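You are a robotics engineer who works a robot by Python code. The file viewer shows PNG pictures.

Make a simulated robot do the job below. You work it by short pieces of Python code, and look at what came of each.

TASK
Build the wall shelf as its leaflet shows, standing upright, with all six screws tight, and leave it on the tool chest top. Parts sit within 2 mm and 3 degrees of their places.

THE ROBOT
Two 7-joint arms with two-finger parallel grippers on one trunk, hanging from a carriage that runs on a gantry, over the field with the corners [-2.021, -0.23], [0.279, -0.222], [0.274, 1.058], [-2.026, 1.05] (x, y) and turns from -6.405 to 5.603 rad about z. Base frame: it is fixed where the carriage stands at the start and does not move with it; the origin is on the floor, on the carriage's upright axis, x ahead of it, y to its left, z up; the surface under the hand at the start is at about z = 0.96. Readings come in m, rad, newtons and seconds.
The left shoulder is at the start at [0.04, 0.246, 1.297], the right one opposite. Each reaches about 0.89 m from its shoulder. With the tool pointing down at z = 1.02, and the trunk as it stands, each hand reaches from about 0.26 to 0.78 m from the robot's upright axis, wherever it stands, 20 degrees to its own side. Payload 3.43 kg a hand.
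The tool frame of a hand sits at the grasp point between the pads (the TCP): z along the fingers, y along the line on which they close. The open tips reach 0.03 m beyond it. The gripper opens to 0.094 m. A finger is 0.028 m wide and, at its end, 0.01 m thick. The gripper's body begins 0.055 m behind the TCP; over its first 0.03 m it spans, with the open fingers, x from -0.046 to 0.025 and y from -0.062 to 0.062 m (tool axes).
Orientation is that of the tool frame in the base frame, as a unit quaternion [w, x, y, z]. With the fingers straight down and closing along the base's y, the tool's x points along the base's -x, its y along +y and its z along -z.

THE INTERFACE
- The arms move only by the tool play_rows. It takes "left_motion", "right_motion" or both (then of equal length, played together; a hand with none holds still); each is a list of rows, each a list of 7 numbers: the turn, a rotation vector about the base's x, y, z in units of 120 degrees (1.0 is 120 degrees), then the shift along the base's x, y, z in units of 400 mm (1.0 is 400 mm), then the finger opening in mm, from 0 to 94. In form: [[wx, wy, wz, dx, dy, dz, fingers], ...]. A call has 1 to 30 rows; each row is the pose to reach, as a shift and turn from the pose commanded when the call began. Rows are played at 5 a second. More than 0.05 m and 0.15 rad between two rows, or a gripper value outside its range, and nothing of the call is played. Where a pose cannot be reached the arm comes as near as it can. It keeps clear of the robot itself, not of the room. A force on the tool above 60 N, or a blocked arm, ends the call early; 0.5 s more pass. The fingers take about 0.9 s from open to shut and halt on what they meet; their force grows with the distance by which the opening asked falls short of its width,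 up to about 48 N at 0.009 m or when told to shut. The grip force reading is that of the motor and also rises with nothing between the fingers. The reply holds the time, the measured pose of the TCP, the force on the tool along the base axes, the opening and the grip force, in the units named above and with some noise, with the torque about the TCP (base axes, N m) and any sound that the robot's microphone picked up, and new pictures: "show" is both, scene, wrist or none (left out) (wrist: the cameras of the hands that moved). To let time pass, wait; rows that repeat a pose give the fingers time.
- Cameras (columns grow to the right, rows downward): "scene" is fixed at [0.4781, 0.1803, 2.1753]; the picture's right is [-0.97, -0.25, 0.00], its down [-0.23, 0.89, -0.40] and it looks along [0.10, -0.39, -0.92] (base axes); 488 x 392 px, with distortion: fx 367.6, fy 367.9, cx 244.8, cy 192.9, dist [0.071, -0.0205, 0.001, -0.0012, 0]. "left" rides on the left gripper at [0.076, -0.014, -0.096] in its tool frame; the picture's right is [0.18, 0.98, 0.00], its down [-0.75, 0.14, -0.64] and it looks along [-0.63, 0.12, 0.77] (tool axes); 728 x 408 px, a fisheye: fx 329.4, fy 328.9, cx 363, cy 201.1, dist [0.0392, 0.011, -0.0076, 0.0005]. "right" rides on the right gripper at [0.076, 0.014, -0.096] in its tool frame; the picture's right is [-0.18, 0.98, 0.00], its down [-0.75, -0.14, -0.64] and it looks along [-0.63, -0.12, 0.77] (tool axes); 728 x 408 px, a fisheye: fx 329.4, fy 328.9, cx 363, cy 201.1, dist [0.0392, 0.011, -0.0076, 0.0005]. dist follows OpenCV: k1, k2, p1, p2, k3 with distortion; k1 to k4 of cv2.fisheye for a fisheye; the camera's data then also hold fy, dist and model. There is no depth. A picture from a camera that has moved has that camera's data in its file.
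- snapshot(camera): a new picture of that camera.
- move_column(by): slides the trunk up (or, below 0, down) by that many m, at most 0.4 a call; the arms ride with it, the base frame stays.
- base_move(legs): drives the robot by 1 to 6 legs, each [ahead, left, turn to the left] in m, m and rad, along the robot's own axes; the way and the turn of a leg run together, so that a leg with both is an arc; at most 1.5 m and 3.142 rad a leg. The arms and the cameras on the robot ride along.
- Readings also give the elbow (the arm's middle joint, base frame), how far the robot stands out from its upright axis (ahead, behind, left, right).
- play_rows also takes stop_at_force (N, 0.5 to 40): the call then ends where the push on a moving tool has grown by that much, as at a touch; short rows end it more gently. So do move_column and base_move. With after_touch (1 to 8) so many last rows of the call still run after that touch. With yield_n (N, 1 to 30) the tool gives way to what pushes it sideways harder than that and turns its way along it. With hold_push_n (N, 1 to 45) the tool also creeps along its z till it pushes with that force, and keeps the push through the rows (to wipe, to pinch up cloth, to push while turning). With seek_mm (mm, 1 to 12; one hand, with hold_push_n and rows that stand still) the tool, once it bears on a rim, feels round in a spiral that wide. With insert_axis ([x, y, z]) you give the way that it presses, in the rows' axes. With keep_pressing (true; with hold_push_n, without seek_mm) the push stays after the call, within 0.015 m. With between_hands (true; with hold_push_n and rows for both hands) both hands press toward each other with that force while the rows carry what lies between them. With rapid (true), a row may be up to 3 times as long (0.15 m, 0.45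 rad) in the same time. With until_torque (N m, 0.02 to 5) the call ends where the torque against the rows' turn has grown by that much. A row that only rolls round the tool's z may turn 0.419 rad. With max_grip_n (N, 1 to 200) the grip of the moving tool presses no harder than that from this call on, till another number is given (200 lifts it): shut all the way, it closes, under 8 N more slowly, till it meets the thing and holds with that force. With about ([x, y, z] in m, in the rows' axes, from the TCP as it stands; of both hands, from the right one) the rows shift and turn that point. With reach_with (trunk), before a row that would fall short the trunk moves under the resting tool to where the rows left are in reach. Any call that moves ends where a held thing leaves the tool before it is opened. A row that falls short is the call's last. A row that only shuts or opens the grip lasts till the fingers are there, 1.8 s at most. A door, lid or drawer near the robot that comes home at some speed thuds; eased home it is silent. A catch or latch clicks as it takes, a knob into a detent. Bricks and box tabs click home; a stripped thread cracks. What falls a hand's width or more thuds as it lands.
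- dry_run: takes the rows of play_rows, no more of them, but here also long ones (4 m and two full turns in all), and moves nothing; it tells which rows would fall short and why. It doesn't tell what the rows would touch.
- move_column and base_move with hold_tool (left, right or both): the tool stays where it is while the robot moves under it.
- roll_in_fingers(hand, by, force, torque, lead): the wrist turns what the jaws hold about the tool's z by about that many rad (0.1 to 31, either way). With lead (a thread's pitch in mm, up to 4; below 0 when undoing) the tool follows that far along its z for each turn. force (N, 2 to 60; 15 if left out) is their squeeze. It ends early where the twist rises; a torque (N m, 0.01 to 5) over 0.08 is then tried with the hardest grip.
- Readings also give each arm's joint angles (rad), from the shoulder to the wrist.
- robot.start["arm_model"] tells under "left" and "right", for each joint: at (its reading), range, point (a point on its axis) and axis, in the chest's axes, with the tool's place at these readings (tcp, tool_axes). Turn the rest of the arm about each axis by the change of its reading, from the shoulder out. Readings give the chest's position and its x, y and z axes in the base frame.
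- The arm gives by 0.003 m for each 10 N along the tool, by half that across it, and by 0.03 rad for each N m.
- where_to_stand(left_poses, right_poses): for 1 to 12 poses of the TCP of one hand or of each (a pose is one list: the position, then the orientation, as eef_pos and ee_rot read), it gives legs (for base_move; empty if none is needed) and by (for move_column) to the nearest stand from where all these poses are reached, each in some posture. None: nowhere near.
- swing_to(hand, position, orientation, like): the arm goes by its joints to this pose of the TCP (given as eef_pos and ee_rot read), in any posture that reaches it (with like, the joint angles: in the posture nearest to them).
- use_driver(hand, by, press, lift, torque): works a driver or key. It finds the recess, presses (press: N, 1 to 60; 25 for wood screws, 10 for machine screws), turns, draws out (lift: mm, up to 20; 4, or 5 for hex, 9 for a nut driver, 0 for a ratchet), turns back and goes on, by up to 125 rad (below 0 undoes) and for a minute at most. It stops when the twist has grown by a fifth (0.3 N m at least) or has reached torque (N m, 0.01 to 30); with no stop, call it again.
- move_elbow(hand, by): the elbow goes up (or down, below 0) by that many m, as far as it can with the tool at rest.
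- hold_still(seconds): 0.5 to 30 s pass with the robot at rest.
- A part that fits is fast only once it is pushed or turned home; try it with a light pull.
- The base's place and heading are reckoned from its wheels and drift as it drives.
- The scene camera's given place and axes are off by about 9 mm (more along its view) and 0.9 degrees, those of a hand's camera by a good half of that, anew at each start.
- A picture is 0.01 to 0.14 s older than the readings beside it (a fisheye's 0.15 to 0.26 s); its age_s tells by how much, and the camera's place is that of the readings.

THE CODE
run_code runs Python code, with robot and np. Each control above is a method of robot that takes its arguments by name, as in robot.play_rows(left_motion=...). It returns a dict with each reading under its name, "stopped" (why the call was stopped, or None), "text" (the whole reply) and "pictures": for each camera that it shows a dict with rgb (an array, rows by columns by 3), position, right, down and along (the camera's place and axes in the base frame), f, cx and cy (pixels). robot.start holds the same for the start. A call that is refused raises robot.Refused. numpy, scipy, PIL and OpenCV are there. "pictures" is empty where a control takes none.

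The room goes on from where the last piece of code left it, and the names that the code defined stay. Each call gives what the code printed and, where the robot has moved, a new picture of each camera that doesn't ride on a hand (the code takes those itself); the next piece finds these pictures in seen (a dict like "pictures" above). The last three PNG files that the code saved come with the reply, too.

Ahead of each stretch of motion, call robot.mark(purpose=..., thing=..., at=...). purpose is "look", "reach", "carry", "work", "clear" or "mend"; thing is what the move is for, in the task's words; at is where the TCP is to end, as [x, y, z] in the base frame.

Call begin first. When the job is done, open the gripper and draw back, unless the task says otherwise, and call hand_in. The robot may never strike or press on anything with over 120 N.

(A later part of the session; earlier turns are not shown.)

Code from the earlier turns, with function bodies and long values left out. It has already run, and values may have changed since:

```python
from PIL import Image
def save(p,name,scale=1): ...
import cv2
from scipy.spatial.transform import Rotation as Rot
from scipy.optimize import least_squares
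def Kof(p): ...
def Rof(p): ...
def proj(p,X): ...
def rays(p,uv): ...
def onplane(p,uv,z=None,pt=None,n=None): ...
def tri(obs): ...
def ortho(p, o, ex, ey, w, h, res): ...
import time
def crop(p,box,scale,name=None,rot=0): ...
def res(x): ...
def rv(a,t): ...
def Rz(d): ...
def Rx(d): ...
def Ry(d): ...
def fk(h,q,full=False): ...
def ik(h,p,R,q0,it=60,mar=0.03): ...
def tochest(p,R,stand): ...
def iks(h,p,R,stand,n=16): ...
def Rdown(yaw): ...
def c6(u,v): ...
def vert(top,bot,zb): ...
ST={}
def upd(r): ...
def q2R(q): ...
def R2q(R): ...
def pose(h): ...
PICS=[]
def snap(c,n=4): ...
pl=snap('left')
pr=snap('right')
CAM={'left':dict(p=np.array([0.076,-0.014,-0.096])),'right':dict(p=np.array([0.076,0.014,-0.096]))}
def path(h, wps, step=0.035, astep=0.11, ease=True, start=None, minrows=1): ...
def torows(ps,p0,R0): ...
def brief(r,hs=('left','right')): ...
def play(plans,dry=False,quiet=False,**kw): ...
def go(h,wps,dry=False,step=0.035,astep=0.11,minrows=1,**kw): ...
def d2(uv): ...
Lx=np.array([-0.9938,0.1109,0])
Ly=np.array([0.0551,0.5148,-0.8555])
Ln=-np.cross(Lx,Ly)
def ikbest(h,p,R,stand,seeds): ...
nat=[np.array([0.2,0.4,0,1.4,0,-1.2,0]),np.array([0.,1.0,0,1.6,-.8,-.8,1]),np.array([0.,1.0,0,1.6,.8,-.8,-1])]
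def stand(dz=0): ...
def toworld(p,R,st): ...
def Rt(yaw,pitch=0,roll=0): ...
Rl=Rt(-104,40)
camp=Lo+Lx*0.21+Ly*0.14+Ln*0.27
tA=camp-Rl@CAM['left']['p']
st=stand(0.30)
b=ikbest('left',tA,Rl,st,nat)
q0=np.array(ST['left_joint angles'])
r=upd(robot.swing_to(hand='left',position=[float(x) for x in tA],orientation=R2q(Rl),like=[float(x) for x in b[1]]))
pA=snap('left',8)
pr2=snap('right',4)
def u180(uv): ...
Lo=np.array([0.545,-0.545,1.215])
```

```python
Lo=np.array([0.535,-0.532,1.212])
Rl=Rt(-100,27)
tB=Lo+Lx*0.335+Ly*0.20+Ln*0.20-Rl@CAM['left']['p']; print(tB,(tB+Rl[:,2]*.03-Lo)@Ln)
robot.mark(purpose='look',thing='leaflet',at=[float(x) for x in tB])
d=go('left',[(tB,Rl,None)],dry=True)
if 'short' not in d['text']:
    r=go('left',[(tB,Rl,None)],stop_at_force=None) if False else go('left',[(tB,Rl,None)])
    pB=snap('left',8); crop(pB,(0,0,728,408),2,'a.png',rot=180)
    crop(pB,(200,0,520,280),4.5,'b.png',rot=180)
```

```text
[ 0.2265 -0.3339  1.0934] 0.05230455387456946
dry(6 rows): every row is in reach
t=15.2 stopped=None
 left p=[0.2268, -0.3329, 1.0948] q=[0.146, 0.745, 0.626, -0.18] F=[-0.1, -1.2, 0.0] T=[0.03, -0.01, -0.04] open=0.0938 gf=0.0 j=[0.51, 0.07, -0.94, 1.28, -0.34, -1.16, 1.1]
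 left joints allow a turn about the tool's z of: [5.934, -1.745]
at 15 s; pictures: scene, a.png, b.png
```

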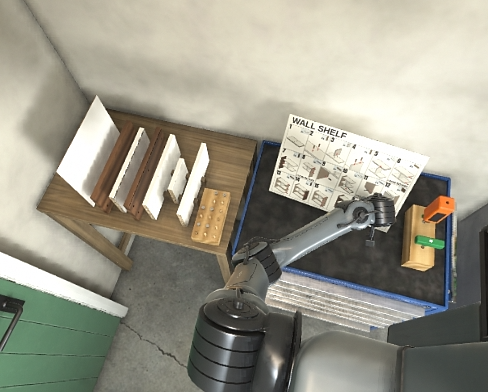

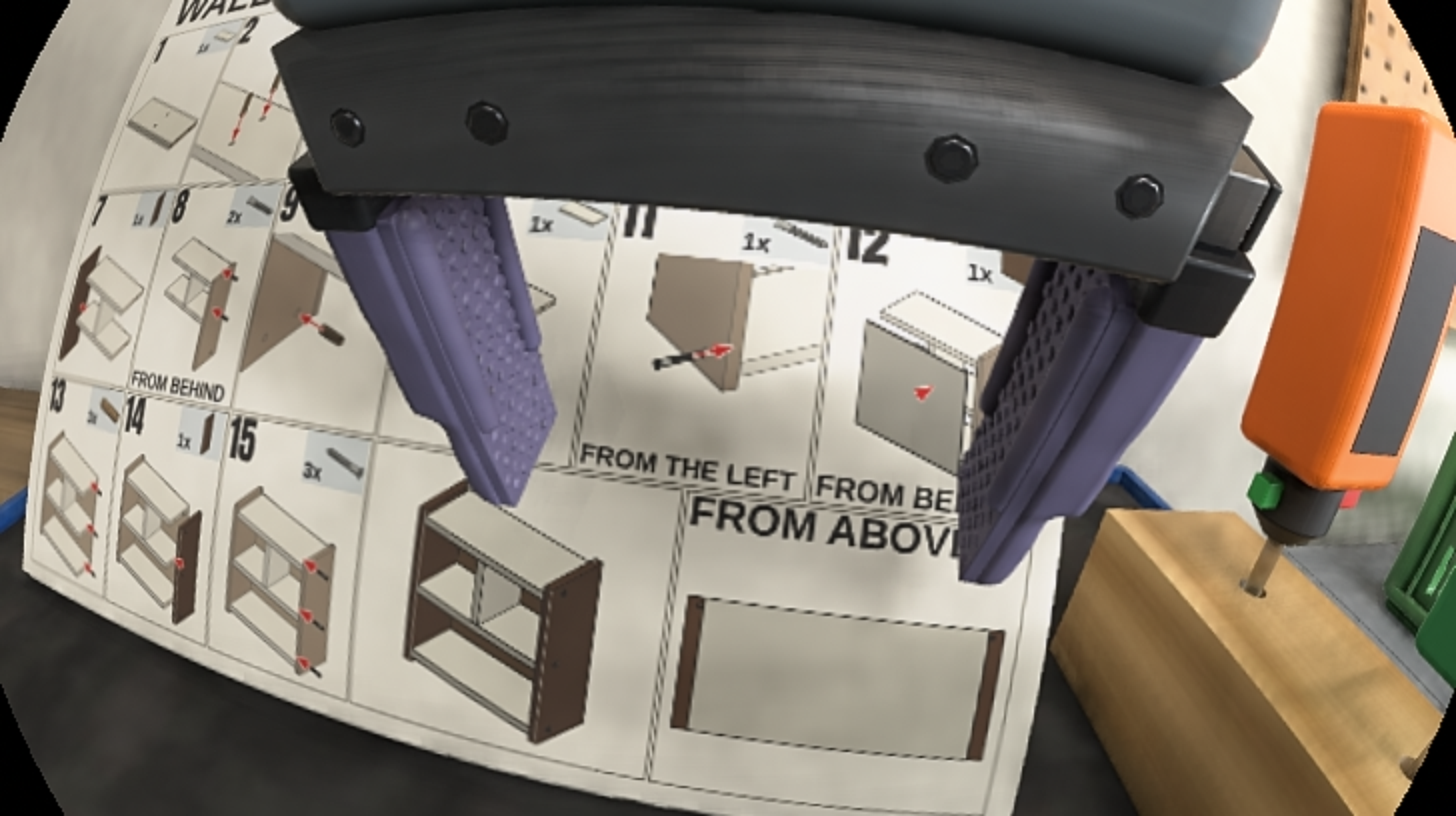

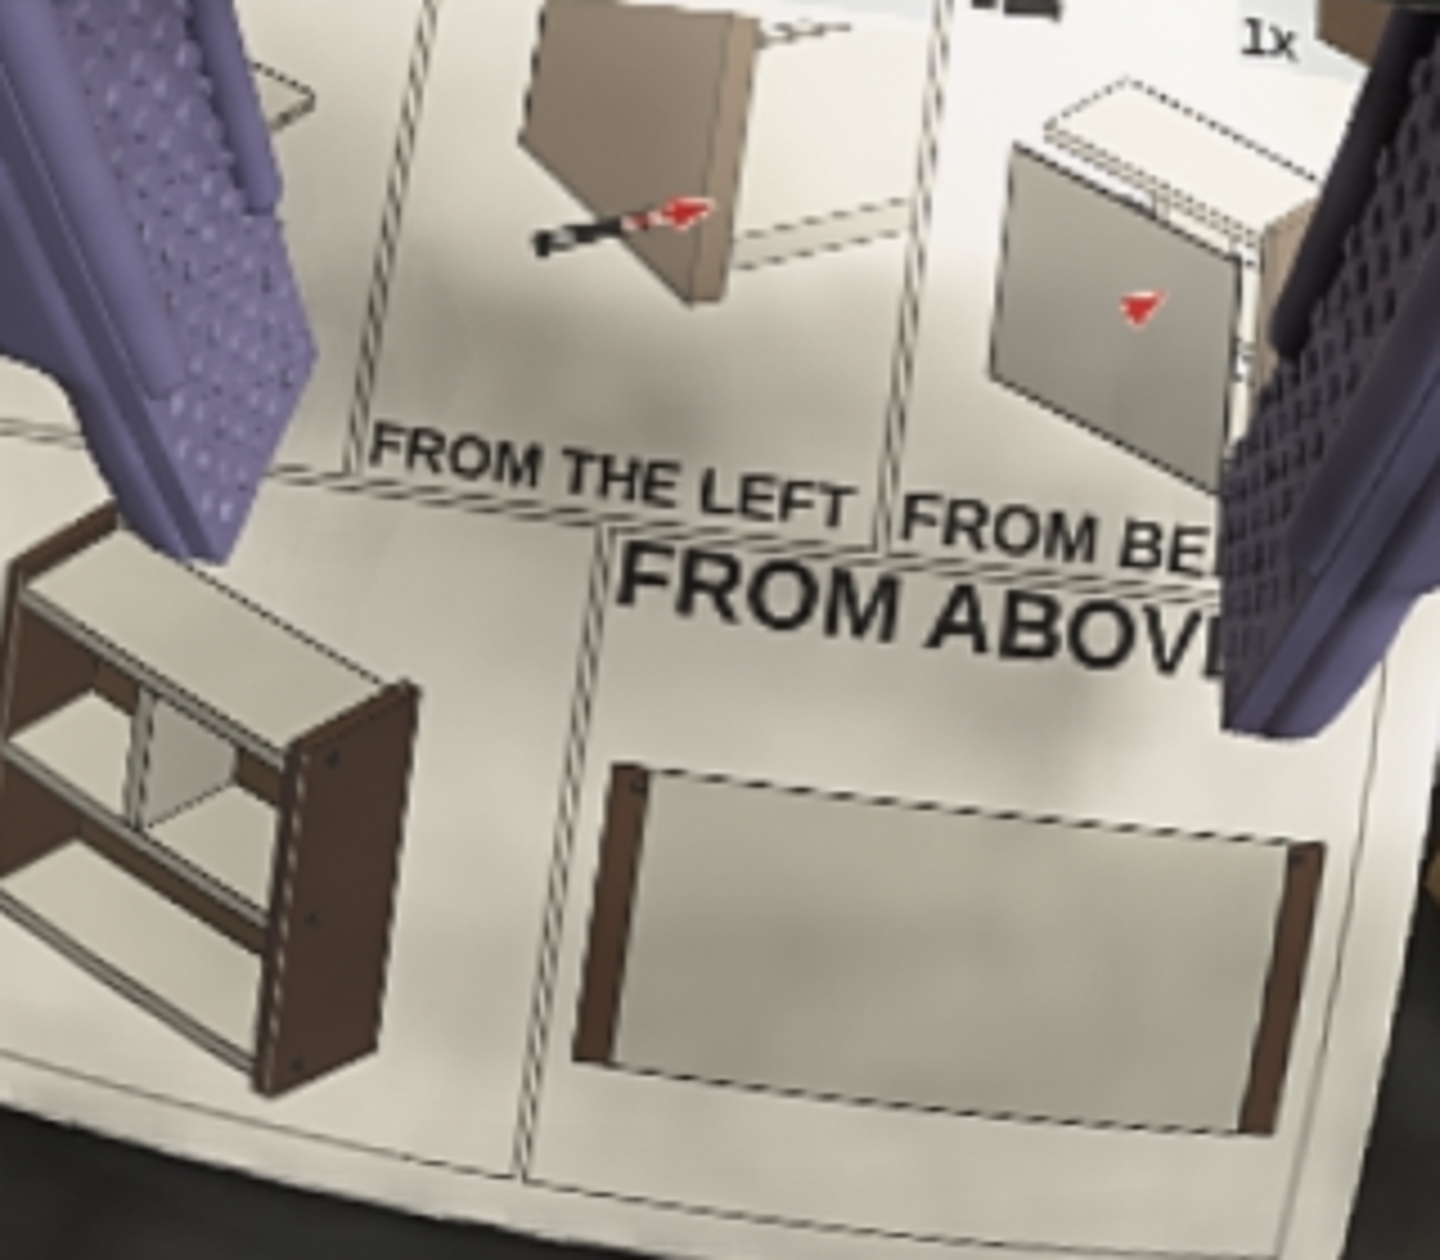

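```python
R1=Rt(-60,0); t1=np.array([0.66,-0.21,1.17])
wp=[((0.30,-0.25,1.15),Rt(-95,15),None),(t1,R1,None)]
robot.mark(purpose='look',thing='parts and hardware',at=[float(x) for x in t1])
d=go('left',wp,dry=True)
if 'short' not in d['text']:
    r=go('left',wp)
    pC=snap('left',8); crop(pC,(0,0,728,408),2,'a.png',rot=180)
    crop(pB,(0,30,140,370),4,'b.png',rot=180)
```

```text
dry(15 rows): every row is in reach
t=20.3 stopped=None
 left p=[0.658, -0.2106, 1.168] q=[-0.001, 0.503, 0.865, -0.001] F=[-0.4, 0.1, -0.4] T=[-0.01, -0.02, -0.03] open=0.0938 gf=0.1 j=[1.25, 1.14, -1.68, 1.77, -1.2, -0.2, 2.68]
 left joints allow a turn about the tool's z of: [5.76, -0.349]
at 20 s; pictures: scene, a.png, b.png
```

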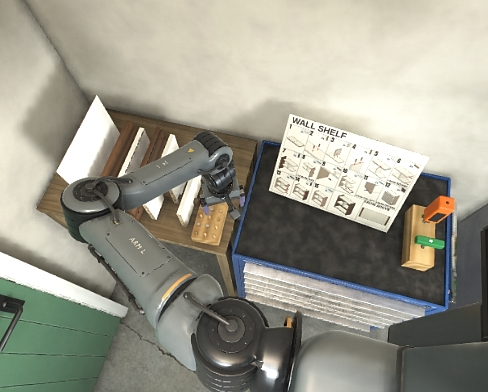

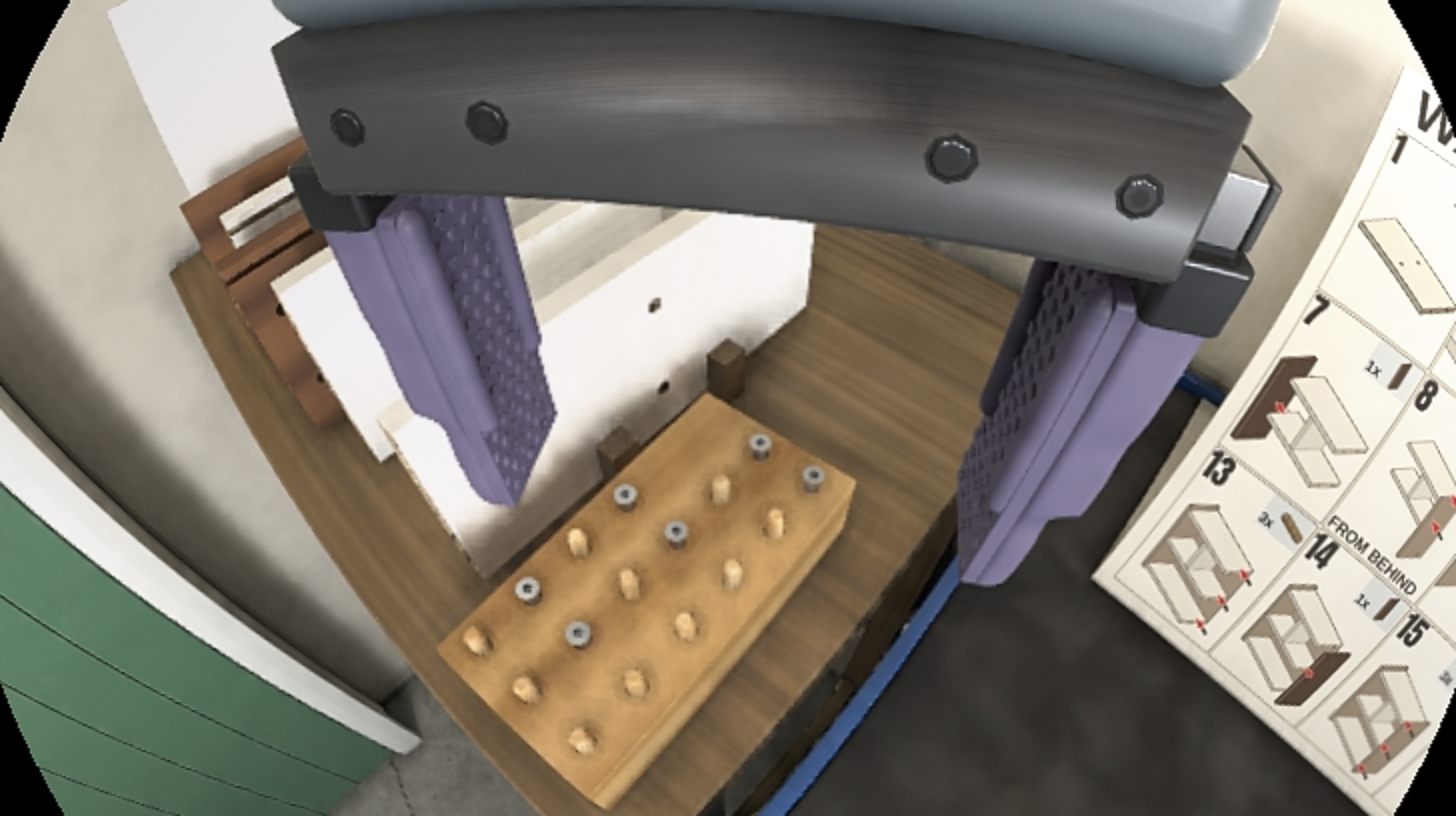

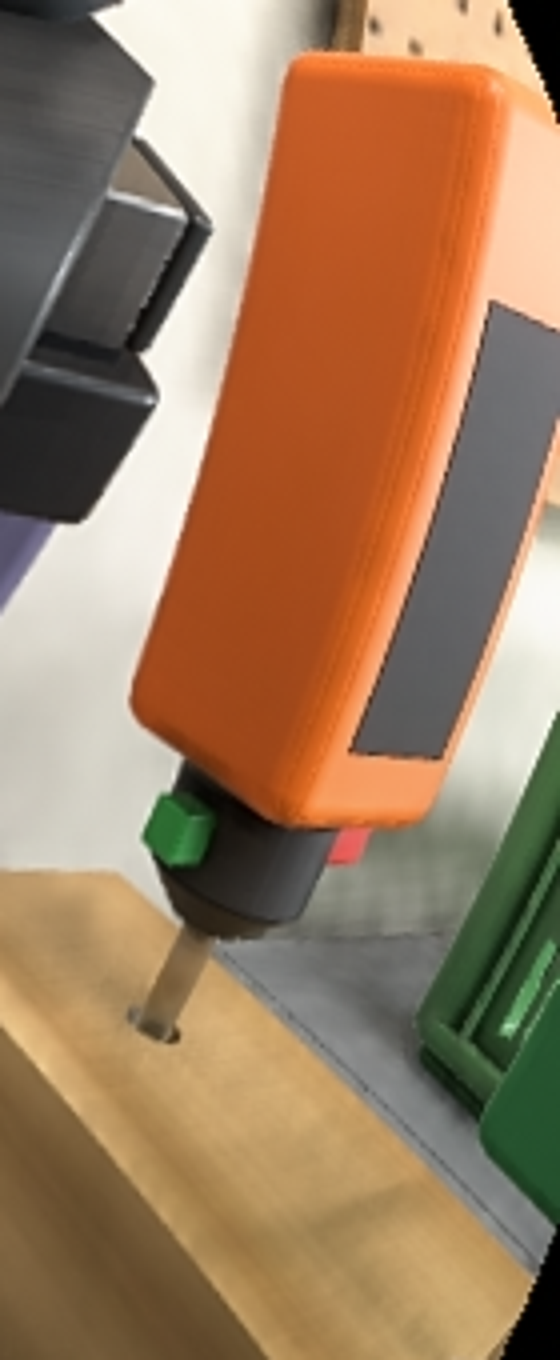

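```python
R1=Rt(-100,22); t1=np.array([0.90,-0.12,1.16])
wp=[(t1,R1,None)]
robot.mark(purpose='look',thing='panels in the rack',at=[float(x) for x in t1])
d=go('left',wp,dry=True)
if 'short' not in d['text']:
    r=go('left',wp)
    pD=snap('left',8); crop(pD,(0,0,728,408),2,'a.png',rot=180)
    crop(pD,(330,0,650,280),4.5,'b.png',rot=180)
    crop(pD,(90,0,410,280),4.5,'c.png',rot=180)
```

```text
dry(9 rows): every row is in reach
t=22.6 stopped=None
 left p=[0.9027, -0.121, 1.1597] q=[0.124, 0.751, 0.632, -0.148] F=[1.0, 0.0, -0.7] T=[0.02, -0.01, 0.01] open=0.0938 gf=0.1 j=[1.04, 1.72, -1.78, 1.64, -0.45, 0.13, 1.34]
 left joints allow a turn about the tool's z of: [4.363, -1.745]
at 23 s; pictures: scene, a.png, b.png, c.png
```

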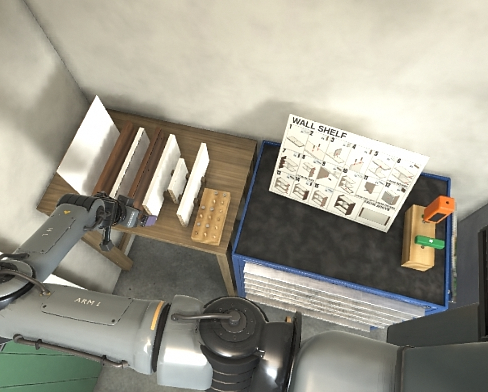

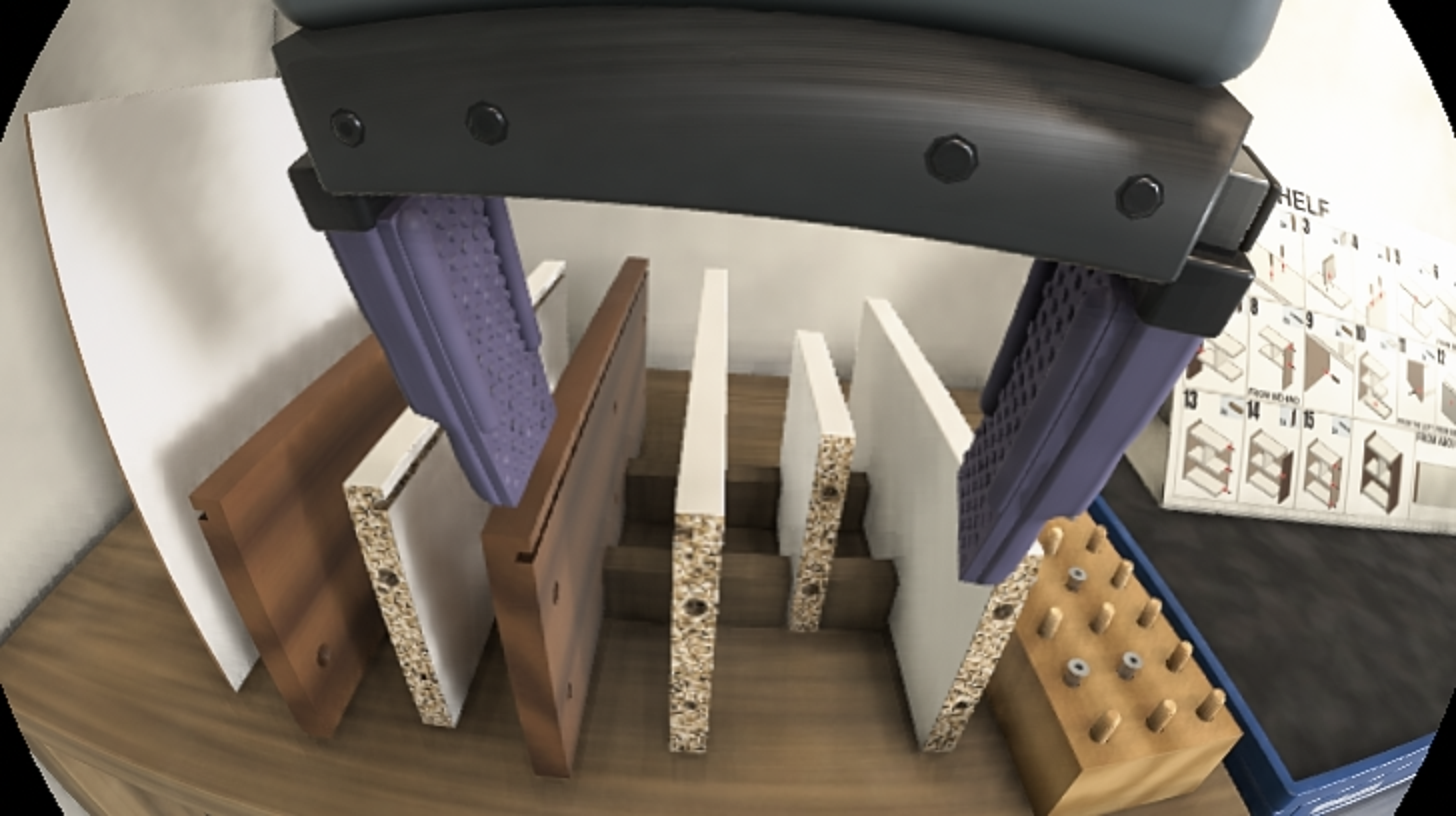

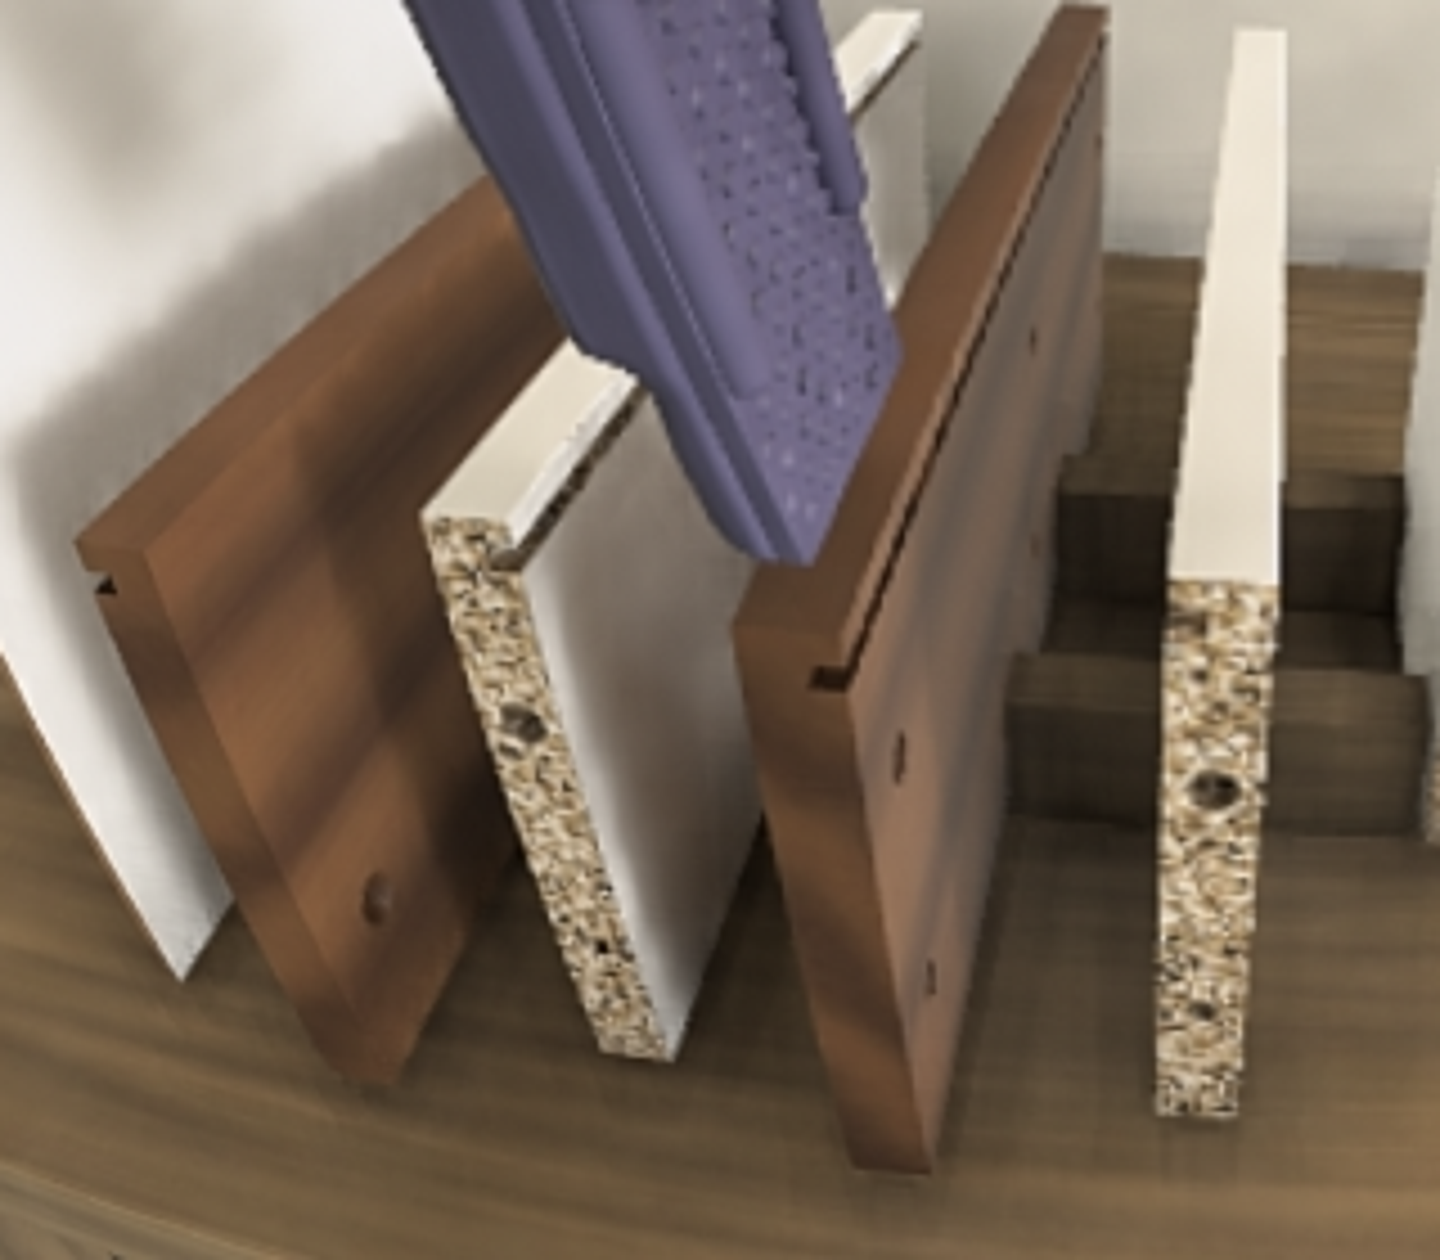

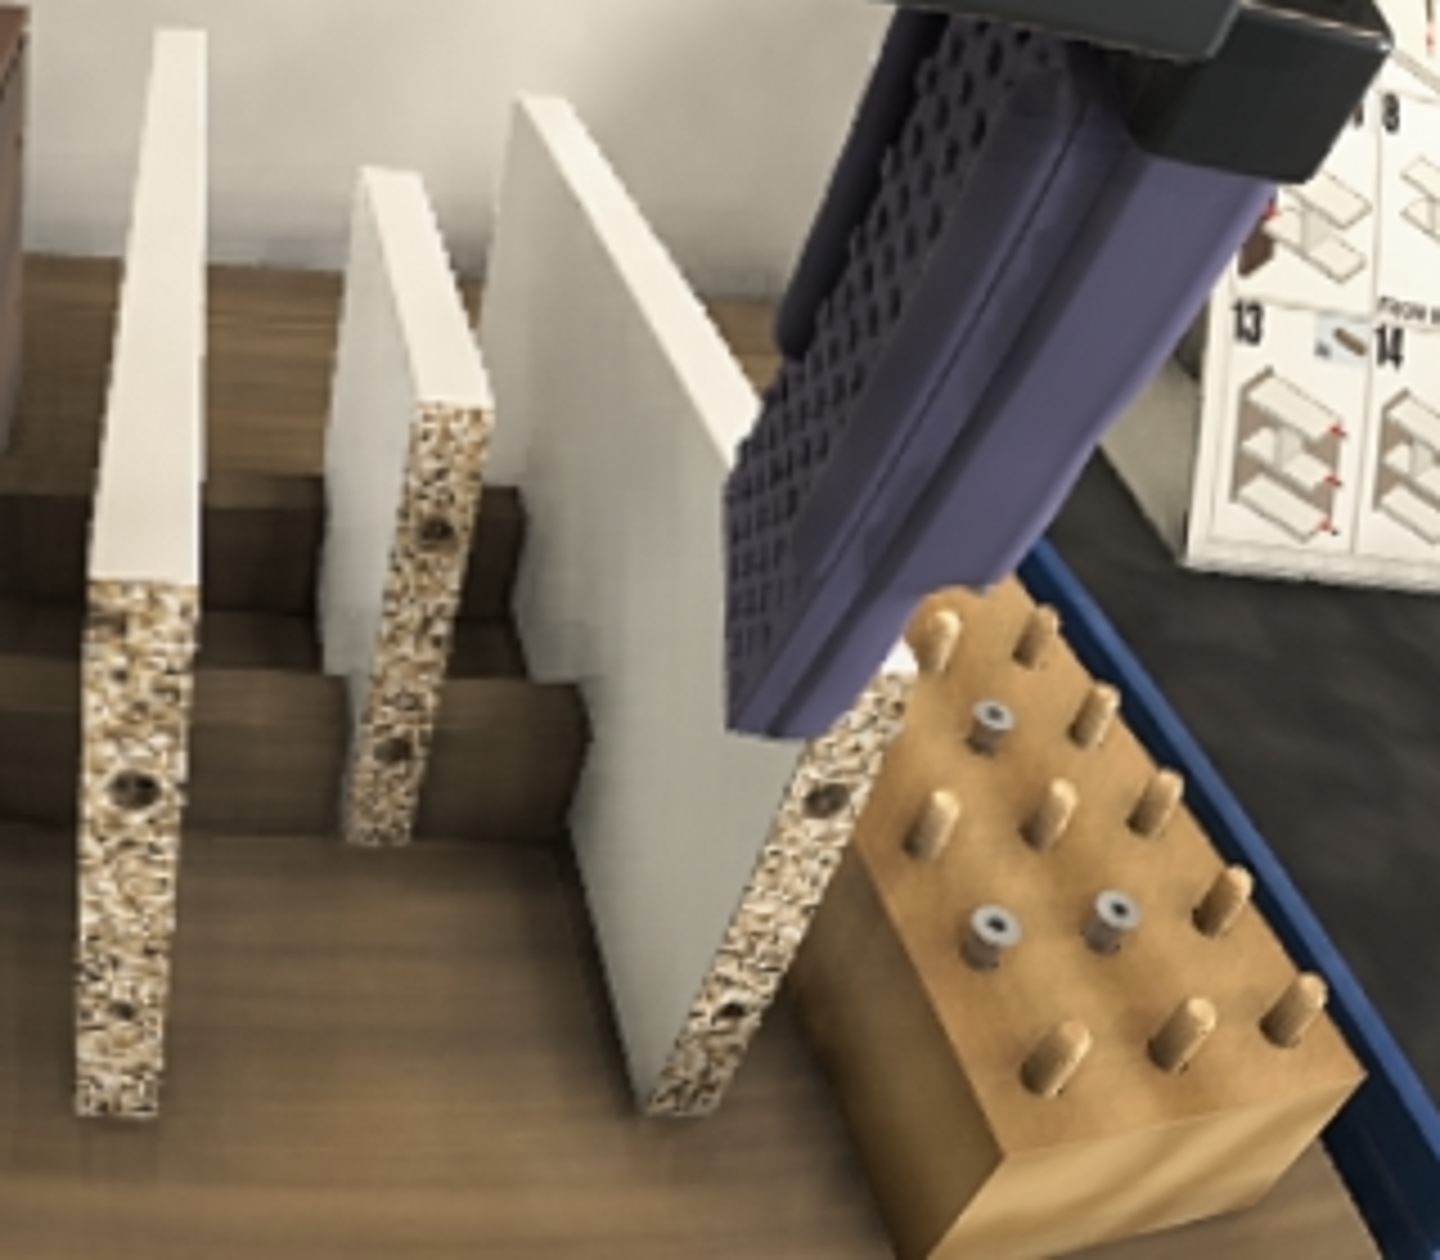

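```python
NOM={}
for h,sg in (('left',1),('right',-1)):
    rt=np.array([sg*0.1851,0.9827,0]); rt/=np.linalg.norm(rt); al=np.array([-0.9827*0.6415,sg*0.1851*0.6415,0.7671]); al/=np.linalg.norm(al)
    NOM[h]=dict(R=np.array([rt,np.cross(al,rt),al]).T,p=np.array([0.0762,-sg*0.0143,-0.0958]))
def nomres(h):
    out=[]
    for p in PICS:
        if p['cam']==h:
            tp=np.array(p['st'][h+'_eef_pos']); tR=q2R(p['st'][h+'_ee_rot'])
            out.append(np.r_[(tR.T@(p['position']-tp)-NOM[h]['p'])*1000,Rot.from_matrix(tR.T@Rof(p)@NOM[h]['R'].T).as_rotvec()*1000])
    return np.array(out)
print(nomres('left')); print(nomres('right'))
# gripper masks (open fingers)
def gmask(h):
    m=np.full((408,728),255,np.uint8)
    if h=='left': poly=[(0,816),(130,600),(200,500),(360,295),(440,220),(510,220),(510,380),(450,540),(890,590),(890,390),(930,295),(985,295),(1060,400),(1180,600),(1220,816)]
    else: poly=[(220,816),(280,560),(400,360),(460,285),(515,285),(548,375),(510,510),(925,455),(885,330),(885,215),(945,215),(1010,270),(1135,440),(1200,816)]
    cv2.fillPoly(m,[(np.array(poly)/2).astype(np.int32)],0)
    yy,xx=np.mgrid[:408,:728]; m[np.hypot(xx-363,yy-201)>358]=0; m[:2]=0; m[-2:]=0
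    return m
GM={h:gmask(h) for h in ('left','right')}
ps=snap('scene',8)
def orthom(p,o,ex,ey,w,h,res):
    W=int(w/res);H=int(h/res)
    gx,gy=np.meshgrid(np.arange(W)*res,np.arange(H)*res)
    X=np.array(o)[None]+gx.reshape(-1,1)*np.array(ex)[None]+gy.reshape(-1,1)*np.array(ey)[None]
    uv=proj(p,X).astype(np.float32); u,v=uv[:,0].reshape(H,W),uv[:,1].reshape(H,W)
    m=GM[p['cam']] if p['cam'] in GM else np.full(p['rgb'].shape[:2],255,np.uint8)
    return cv2.remap(p['rgb'],u,v,cv2.INTER_CUBIC),cv2.remap(m,u,v,cv2.INTER_NEAREST),uv.reshape(H,W,2)
V=[pl,pA,pB,pC,pD,pr,pr2,ps]
Oo=Lo-Lx*.03-Ly*.03
OR=[orthom(p,Oo,Lx,Ly,0.5,0.37,0.0006) for p in V]
t=[o[0]*(o[1][...,None]>0) for o in OR]
Image.fromarray(np.vstack([np.hstack(t[:4]),np.hstack(t[4:])])).resize((1666,616)).save('a.png')
```

```text
[[ 0.8194  0.5531 -0.1     1.8874  0.0272 -0.0091]
 [ 2.1951  1.4393 -0.4061  1.7988  1.3638  1.1131]
 [ 2.3609  0.2909  2.5938 -3.3093 -3.6152  0.1947]
 [-1.0607  2.2209 -0.213  -1.6578  0.6362  0.2442]
 [ 1.1163 -1.1869 -1.0911 -1.4379 -1.1587  2.8519]]
[[ 0.1649  1.9486  0.1     0.4094 -0.4499 -0.0427]
 [ 0.5742  0.8521 -0.9    -0.4333 -2.0732 -1.1717]]
at 23 s; pictures: a.png
```

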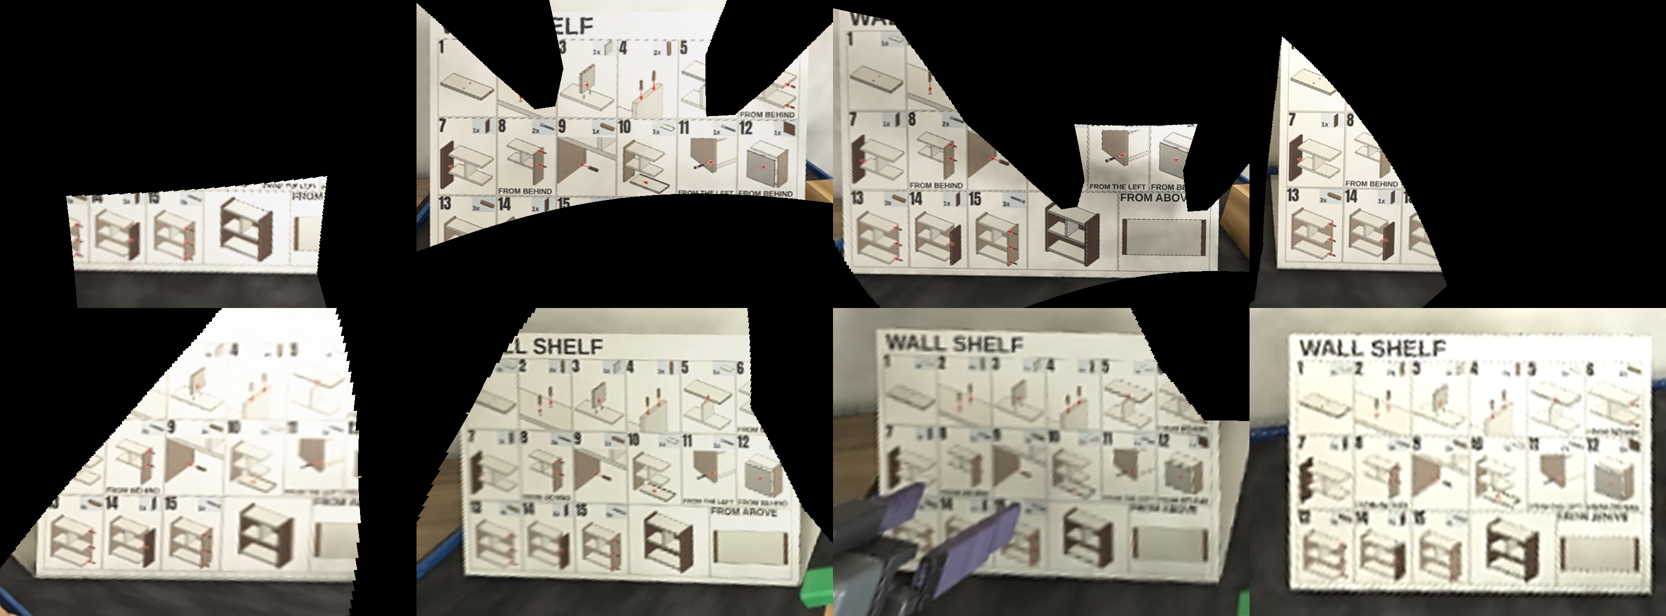

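```python
CAL={'left':np.zeros(6),'right':np.zeros(6),'scene':np.zeros(6)}   # rotvec, shift in the nominal camera frame
PN={}
def cal(p,C=None,pn=None):
    c=(CAL if C is None else C)[p['cam']]
    if '_R' not in p: p['_R']=Rof(p)
    R0=p['_R']; R=R0@Rot.from_rotvec(c[:3]).as_matrix(); pos=np.array(p['position'])+R0@c[3:]
    if pn is not None:
        R=Rot.from_rotvec(pn[:3]).as_matrix()@R; pos=pos+pn[3:]
    q=dict(p); q.update(position=pos,right=R[:,0],down=R[:,1],along=R[:,2]); return q
def prep(img,m,s1=1.2,s2=10):
    g=cv2.cvtColor(img,cv2.COLOR_RGB2GRAY).astype(np.float32); w=(m>0).astype(np.float32)
    return (cv2.GaussianBlur(g,(0,0),s1)-cv2.GaussianBlur(g*w,(0,0),s2)/np.maximum(cv2.GaussianBlur(w,(0,0),s2),1e-3))*w
def matchplane(pics,o,ex,ey,w,h,res,half=24,srch=30,stepx=30,thr=0.7,s1=1.2,s2=10,roi=None,extra={}):
    O=[orthom(cal(p),o,ex,ey,w,h,res) for p in pics]
    for k,p in enumerate(pics):
        if roi is not None: O[k][1][roi==0]=0
    G=[prep(a[0],a[1],s1,s2) for a in O]; M=[]
    H,W=G[0].shape
    for i in range(len(pics)):
        for j in range(i+1,len(pics)):
            for y in range(half+2,H-half-2,stepx):
                for x in range(half+2,W-half-2,stepx):
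                    if O[i][1][y-half:y+half+1,x-half:x+half+1].min()==0: continue
                    y0,x0=max(0,y-half-srch),max(0,x-half-srch)
                    cc=cv2.matchTemplate(G[j][y0:y+half+srch+1,x0:x+half+srch+1],G[i][y-half:y+half+1,x-half:x+half+1],cv2.TM_CCOEFF_NORMED)
                    _,mx,_,(a,b)=cv2.minMaxLoc(cc)
                    if mx<thr or a in(0,cc.shape[1]-1) or b in(0,cc.shape[0]-1): continue
                    xx,yy=x0+a+half,y0+b+half
                    if O[j][1][yy-half:yy+half+1,xx-half:xx+half+1].min()==0: continue
                    hx=cc[b,a-1]-2*mx+cc[b,a+1]; hy=cc[b-1,a]-2*mx+cc[b+1,a]; hxy=(cc[b+1,a+1]+cc[b-1,a-1]-cc[b+1,a-1]-cc[b-1,a+1])/4
                    Hh=np.array([[hx,hxy],[hxy,hy]]); ev=np.linalg.eigvalsh(Hh)
                    if ev[1]>0.15*ev[0]: continue
                    dd=-np.linalg.solve(Hh,[(cc[b,a+1]-cc[b,a-1])/2,(cc[b+1,a]-cc[b-1,a])/2])
                    uvj=cv2.getRectSubPix(np.ascontiguousarray(O[j][2][...,0]),(1,1),(xx+dd[0],yy+dd[1]))[0,0],cv2.getRectSubPix(np.ascontiguousarray(O[j][2][...,1]),(1,1),(xx+dd[0],yy+dd[1]))[0,0]
                    M.append((pics[i]['id'],pics[j]['id'],*O[i][2][y,x],*uvj))
    return np.array(M,float)
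PLN={'leaf':[Lo.copy(),Lx/np.linalg.norm(Lx),Ly/np.linalg.norm(Ly)],'mat':[np.array([0.10,-0.125,0.95]),np.array([1.,0,0]),np.array([0,-1.,0])]}
PTS={}   # name -> list of (pic id, uv)
def BA(MT,sig_p=0.0005,sig_r=0.001,verbose=True):
    ids=sorted({int(i) for M in MT.values() for i in M[:,:2].ravel()}|{i for v in PTS.values() for i,_ in v}); ids_n=[i for i in ids if PICS[i]['cam']!='scene']
    names=list(MT); pn=list(PTS)
    X0=[tri([(cal(PICS[i]),uv) for i,uv in PTS[k]])[0] for k in pn]
    x0=np.r_[CAL['left'],CAL['right'],CAL['scene'],np.zeros(3*len(names)),np.zeros(6*len(ids_n)),np.ravel(X0)]
    grp={k:[(int(i),int(j),M[(M[:,0]==i)&(M[:,1]==j)]) for i,j in np.unique(M[:,:2],axis=0)] for k,M in MT.items()}
    def unpack(x):
        C={'left':x[:6],'right':x[6:12],'scene':x[12:18]}; a=18; pl_=x[a:a+3*len(names)].reshape(-1,3); a+=3*len(names)
        N=dict(zip(ids_n,x[a:a+6*len(ids_n)].reshape(-1,6))); a+=6*len(ids_n); return C,pl_,N,x[a:].reshape(-1,3)
    def plane(k,v):
        o,ex,ey=PLN[k]; n=np.cross(ex,ey); R=Rot.from_rotvec(ex*v[0]+ey*v[1]).as_matrix(); return o+n*v[2],R@ex,R@ey
    def f(x,parts=False):
        C,pl_,N,X=unpack(x); cp={i:cal(PICS[i],C,N.get(i)) for i in ids}; out=[];lab=[]
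        for k,v in zip(names,pl_):
            o,ex,ey=plane(k,v); n=np.cross(ex,ey)
            for i,j,M in grp[k]:
                Xi=onplane(cp[i],M[:,2:4],pt=o,n=n); Xj=onplane(cp[j],M[:,4:6],pt=o,n=n)
                e1=proj(cp[j],Xi)-M[:,4:6]; e2=proj(cp[i],Xj)-M[:,2:4]
                di=np.linalg.norm(Xi.mean(0)-cp[i]['position']); dj=np.linalg.norm(Xi.mean(0)-cp[j]['position'])
                e=e1 if dj>di else e2
                out.append(e.ravel()/0.4/max(1,len(M)/15)**.5); lab.append((k,i,j,len(M),float(np.round(np.sqrt(np.median((e**2).sum(1))),2))))
            if k!='leaf': out.append(v[:2]/0.001)
        for k,Xk in zip(pn,X):
            e=np.array([proj(cp[i],Xk)[0]-uv for i,uv in PTS[k]]); out.append(e.ravel()/0.5); lab.append((k,np.round(Xk,4).tolist(),np.round(e,1).tolist()))
        for c in C.values(): out.append(c/np.r_[[0.015]*3,[0.01]*3])
        for v in N.values(): out.append(v/np.r_[[sig_r]*3,[sig_p]*3])
        return lab if parts else np.concatenate(out)
    o=least_squares(f,x0,loss='soft_l1',f_scale=2,x_scale=0.001,max_nfev=30)
    C,pl_,N,X=unpack(o.x)
    sd=np.sqrt(np.diag(np.linalg.inv(o.jac.T@o.jac)))
    if verbose:
        for l in f(o.x,True): print(l)
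        for i,v in N.items(): print(i,PICS[i]['cam'],np.round(v*1000,1))
    for a,k in enumerate(C): CAL[k]=C[k].copy(); print(k,np.round(C[k]*1000,1),'sd',np.round(sd[6*a:6*a+6]*1000,1))
    for k,v in zip(names,pl_): PLN[k]=list(plane(k,v)); print(k,PLN[k])
    PN.update(N)
    return dict(zip(pn,X))
def leafm(srch,pics):
    o,ex,ey=PLN['leaf']; return matchplane(pics,o+ex*.01+ey*.0,ex,ey,0.42,0.30,0.0006,srch=srch,s1=2,s2=14,half=30,stepx=36)
MT={'leaf':leafm(40,V)}; print(len(MT['leaf']))
t0=time.time(); BA(MT); print(time.time()-t0)
```

```text
1377
('leaf', 0, 1, 31, 0.28)
('leaf', 0, 3, 24, 0.25)
('leaf', 0, 4, 19, 0.18)
('leaf', 0, 5, 9, 0.16)
('leaf', 0, 6, 27, 0.16)
('leaf', 0, 7, 23, 0.04)
('leaf', 1, 3, 151, 0.1)
('leaf', 1, 7, 164, 0.15)
('leaf', 2, 1, 70, 0.48)
('leaf', 2, 3, 66, 0.41)
('leaf', 2, 4, 31, 0.18)
('leaf', 2, 5, 15, 0.19)
('leaf', 2, 7, 48, 0.18)
('leaf', 3, 7, 152, 0.16)
('leaf', 4, 1, 29, 0.51)
('leaf', 4, 3, 23, 0.36)
('leaf', 4, 5, 23, 0.25)
('leaf', 4, 6, 1, 4.77)
('leaf', 4, 7, 4, 0.13)
('leaf', 5, 1, 39, 0.28)
('leaf', 5, 3, 16, 0.3)
('leaf', 5, 6, 28, 0.18)
('leaf', 5, 7, 37, 0.09)
('leaf', 6, 1, 108, 0.4)
('leaf', 6, 3, 106, 0.32)
('leaf', 6, 7, 133, 0.14)
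0 left [-1.3 -0.7  1.9  1.  -0.3  0.6]
1 right [-0.   0.1  0.5  0.   0.2 -0. ]
2 left [-0.8  0.2 -4.7 -2.1 -0.2  0.2]
3 right [ 0.1 -0.1 -0.4 -0.  -0.2  0. ]
4 left [-0.  -2.3 -0.5  0.2  0.3 -0.1]
5 left [ 0.3  0.6  0.4 -0.2  0.  -0.3]
6 left [ 1.4  0.3  0.6  0.2  0.2 -0.3]
left [ 2.8  5.5 -1.9  1.8 -4.6  7.3] sd [2.  1.3 1.4 1.7 1.8 1.2]
right [12.  16.9 -7.1  3.1  5.6 -4.5] sd [2.3 1.9 1.7 2.3 1.7 1.9]
scene [ 13.3 -15.2   1.9   3.9   5.5  21. ] sd [4.1 3.9 2.3 5.1 5.3 2.4]
leaf [array([ 0.536 , -0.5234,  1.2172]), array([-0.9927,  0.1203,  0.0056]), array([ 0.0534,  0.5006, -0.864 ])]
82.26060843467712
at 23 s; pictures: none, as the robot has not moved
```

```python
pr3=snap('right',4)
print(pr2['position'],pr3['position'],Rot.from_matrix(Rof(pr3)@Rof(pr2).T).as_rotvec()*1000)
for p in PICS: print(p['id'],p['st']['time_s'],p['st']['right_eef_pos'],p['st']['right_ee_rot'],p['st']['chest position'],p['st']['robot x, y, heading'],p['st']['right_joint angles'])
g=lambda p:cv2.cvtColor(p['rgb'],cv2.COLOR_RGB2GRAY).astype(np.float32)
print(cv2.phaseCorrelate(g(pr2)[20:140,100:280],g(pr3)[20:140,100:280]),cv2.phaseCorrelate(g(pr2)[10:120,360:540],g(pr3)[10:120,360:540]))
p2=snap('left',1); print(p2['position'],pD['position'],p2['age_s']); PICS.pop()
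for p in (pl,pA,pB,pC,pD):
    S=p['st']; c=S['chest position']; a=S['chest axes'][0]
    pp,RR=toworld(*fk('left',S['left_joint angles']),(c[0],c[1],np.degrees(np.arctan2(a[1],a[0])),c[2]))
    Rc=Rof(p)@NOM['left']['R'].T; tc=p['position']-Rc@NOM['left']['p']
    print(p['id'],'fk-read',(pp-S['left_eef_pos'])*1000,'cam-read',(tc-S['left_eef_pos'])*1000,Rot.from_matrix(Rc@q2R(S['left_ee_rot']).T).as_rotvec()*1000, Rot.from_matrix(RR@q2R(S['left_ee_rot']).T).as_rotvec()*1000)
```

```text
[-0.0352 -0.1549  1.6963] [-0.0353 -0.155   1.6964] [-0.527   0.1199  0.0082]
0 4.4 [-0.0487, -0.2312, 1.3013] [0.0, 0.704, 0.71, 0.0] [0.2674, 0.2007, 1.2969] [0.2695, 0.1988, -1.561] [-0.251, 2.546, 0.508, 1.874, -1.253, 0.894, 2.421]
1 4.4 [-0.0487, -0.2312, 1.3013] [0.0, 0.704, 0.71, 0.0] [0.2674, 0.2007, 1.2969] [0.2695, 0.1988, -1.561] [-0.251, 2.546, 0.508, 1.874, -1.253, 0.894, 2.421]
2 13.5 [-0.0497, -0.2318, 1.5996] [0.0, 0.704, 0.71, 0.0] [0.2681, 0.1991, 1.5975] [0.2696, 0.1988, -1.561] [-0.251, 2.548, 0.506, 1.874, -1.253, 0.895, 2.419]
3 13.5 [-0.0497, -0.2318, 1.5996] [0.0, 0.704, 0.71, 0.0] [0.2681, 0.1991, 1.5975] [0.2696, 0.1988, -1.561] [-0.251, 2.548, 0.506, 1.874, -1.253, 0.895, 2.419]
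4 15.2 [-0.0496, -0.2318, 1.5996] [0.0, 0.704, 0.71, 0.0] [0.2682, 0.1991, 1.5975] [0.2696, 0.1988, -1.561] [-0.251, 2.548, 0.506, 1.874, -1.253, 0.895, 2.419]
5 20.3 [-0.0497, -0.2318, 1.5997] [0.0, 0.704, 0.71, 0.0] [0.2694, 0.1988, 1.5991] [0.2696, 0.1988, -1.561] [-0.253, 2.545, 0.508, 1.878, -1.25, 0.89, 2.423]
6 22.6 [-0.0498, -0.2319, 1.5998] [0.0, 0.704, 0.71, 0.0] [0.2689, 0.199, 1.5941] [0.2696, 0.1988, -1.561] [-0.248, 2.552, 0.506, 1.869, -1.257, 0.901, 2.414]
7 22.6 [-0.0498, -0.2319, 1.5998] [0.0, 0.704, 0.71, 0.0] [0.2689, 0.199, 1.5941] [0.2696, 0.1988, -1.561] [-0.248, 2.552, 0.506, 1.869, -1.257, 0.901, 2.414]
8 22.6 [-0.0498, -0.2319, 1.5998] [0.0, 0.704, 0.71, 0.0] [0.2689, 0.199, 1.5941] [0.2696, 0.1988, -1.561] [-0.248, 2.552, 0.506, 1.869, -1.257, 0.901, 2.414]
((-0.10072755719149029, -0.0861419058159143), 0.9428486798427723) ((-0.17297828761188327, -0.30877126756427486), 1.0050301486474496)
[ 0.906  -0.0117  1.2201] [ 0.906  -0.0117  1.2201] 0.187
0 fk-read [-0.2283  1.539  -0.0064] cam-read [0.366  0.8253 0.0711] [0.0111 1.8876 0.0091] [ 0.5264 -1.2608  0.5562]
2 fk-read [0.3838 0.0296 0.5457] cam-read [ 1.6176  1.6045 -1.2726] [ 1.4889  0.311  -2.0052] [ 1.5629  0.0136 -0.3604]
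4 fk-read [ 0.2126 -1.3182 -0.4686] cam-read [ 0.6955  0.6622 -2.9378] [-4.0794 -2.3676  1.346 ] [-2.2662 -0.2401  4.003 ]
5 fk-read [ 2.7945 -1.4573  0.9905] cam-read [2.5488 0.2961 0.1812] [ 1.3722 -1.1263 -0.2472] [1.8601 0.8159 2.5535]
6 fk-read [-0.4121 -1.1405  0.9124] cam-read [-1.0172  1.544   0.7462] [-1.5556 -2.1771 -2.0938] [-3.1685 -0.4867 -0.1282]
at 23 s; pictures: none, as the robot has not moved
```

```python
from PIL import ImageDraw
def view(p,box,sc,name=None,segs=(),pts=(),rot=True,gam=1,grid=20):
    # box in raw pixel coordinates; ticks show raw pixel coordinates
    x0,y0,x1,y1=[int(v) for v in box]
    a=p['rgb'] if gam==1 else (255*(p['rgb']/255.)**gam).astype(np.uint8)
    im=Image.fromarray(a).crop((x0,y0,x1,y1)).resize((int((x1-x0)*sc),int((y1-y0)*sc)),Image.BICUBIC)
    if rot: im=im.rotate(180)
    W,H=im.size
    def T(uv):
        uv=np.atleast_2d(uv); q=(uv-np.array([x0,y0])+.5)*sc
        return np.array([W,H])-q if rot else q
    d=ImageDraw.Draw(im)
    for sg in segs:
        col=sg[2] if len(sg)>2 else (255,0,0)
        X=np.array(sg[0])[None]+np.linspace(0,1,20)[:,None]*(np.array(sg[1])-np.array(sg[0]))[None]
        d.line([tuple(v) for v in T(proj(p,X))],fill=col,width=1)
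    for X in pts:
        u,v=T(proj(p,X) if len(X)==3 else np.array(X,float))[0]; d.line([u-5,v,u+5,v],fill=(0,255,255)); d.line([u,v-5,u,v+5],fill=(0,255,255))
    if grid:
        for gx in range((x0//grid+1)*grid,x1,grid):
            u=T(np.array([gx,0.]))[0,0]; d.line([u,0,u,6],fill=(255,255,0)); d.text((u+2,5),str(gx),fill=(255,255,0))
        for gy in range((y0//grid+1)*grid,y1,grid):
            v=T(np.array([0.,gy]))[0,1]; d.line([0,v,6,v],fill=(255,255,0)); d.text((8,v-5),str(gy),fill=(255,255,0))
    if name: im.save(name)
    global LV; LV=lambda u,v:((np.array([W-u,H-v]) if rot else np.array([u,v]))/sc-.5+np.array([x0,y0]))
    return im
def mk(box,sc,rot=True):
    x0,y0,x1,y1=box; W,H=(x1-x0)*sc,(y1-y0)*sc
    return lambda u,v:((np.array([W-u,H-v]) if rot else np.array([u,v]))/sc-.5+np.array([x0,y0]))
view(pC,(290,0,560,300),5,'a.png'); fC=mk((290,0,560,300),5)
view(pD,(90,0,290,170),7,'b.png'); fD=mk((90,0,290,170),7)
view(pl,(540,120,720,340),6,'c.png',rot=False); fl=mk((540,120,720,340),6,False)
```

```text
at 23 s; pictures: a.png, b.png, c.png
```

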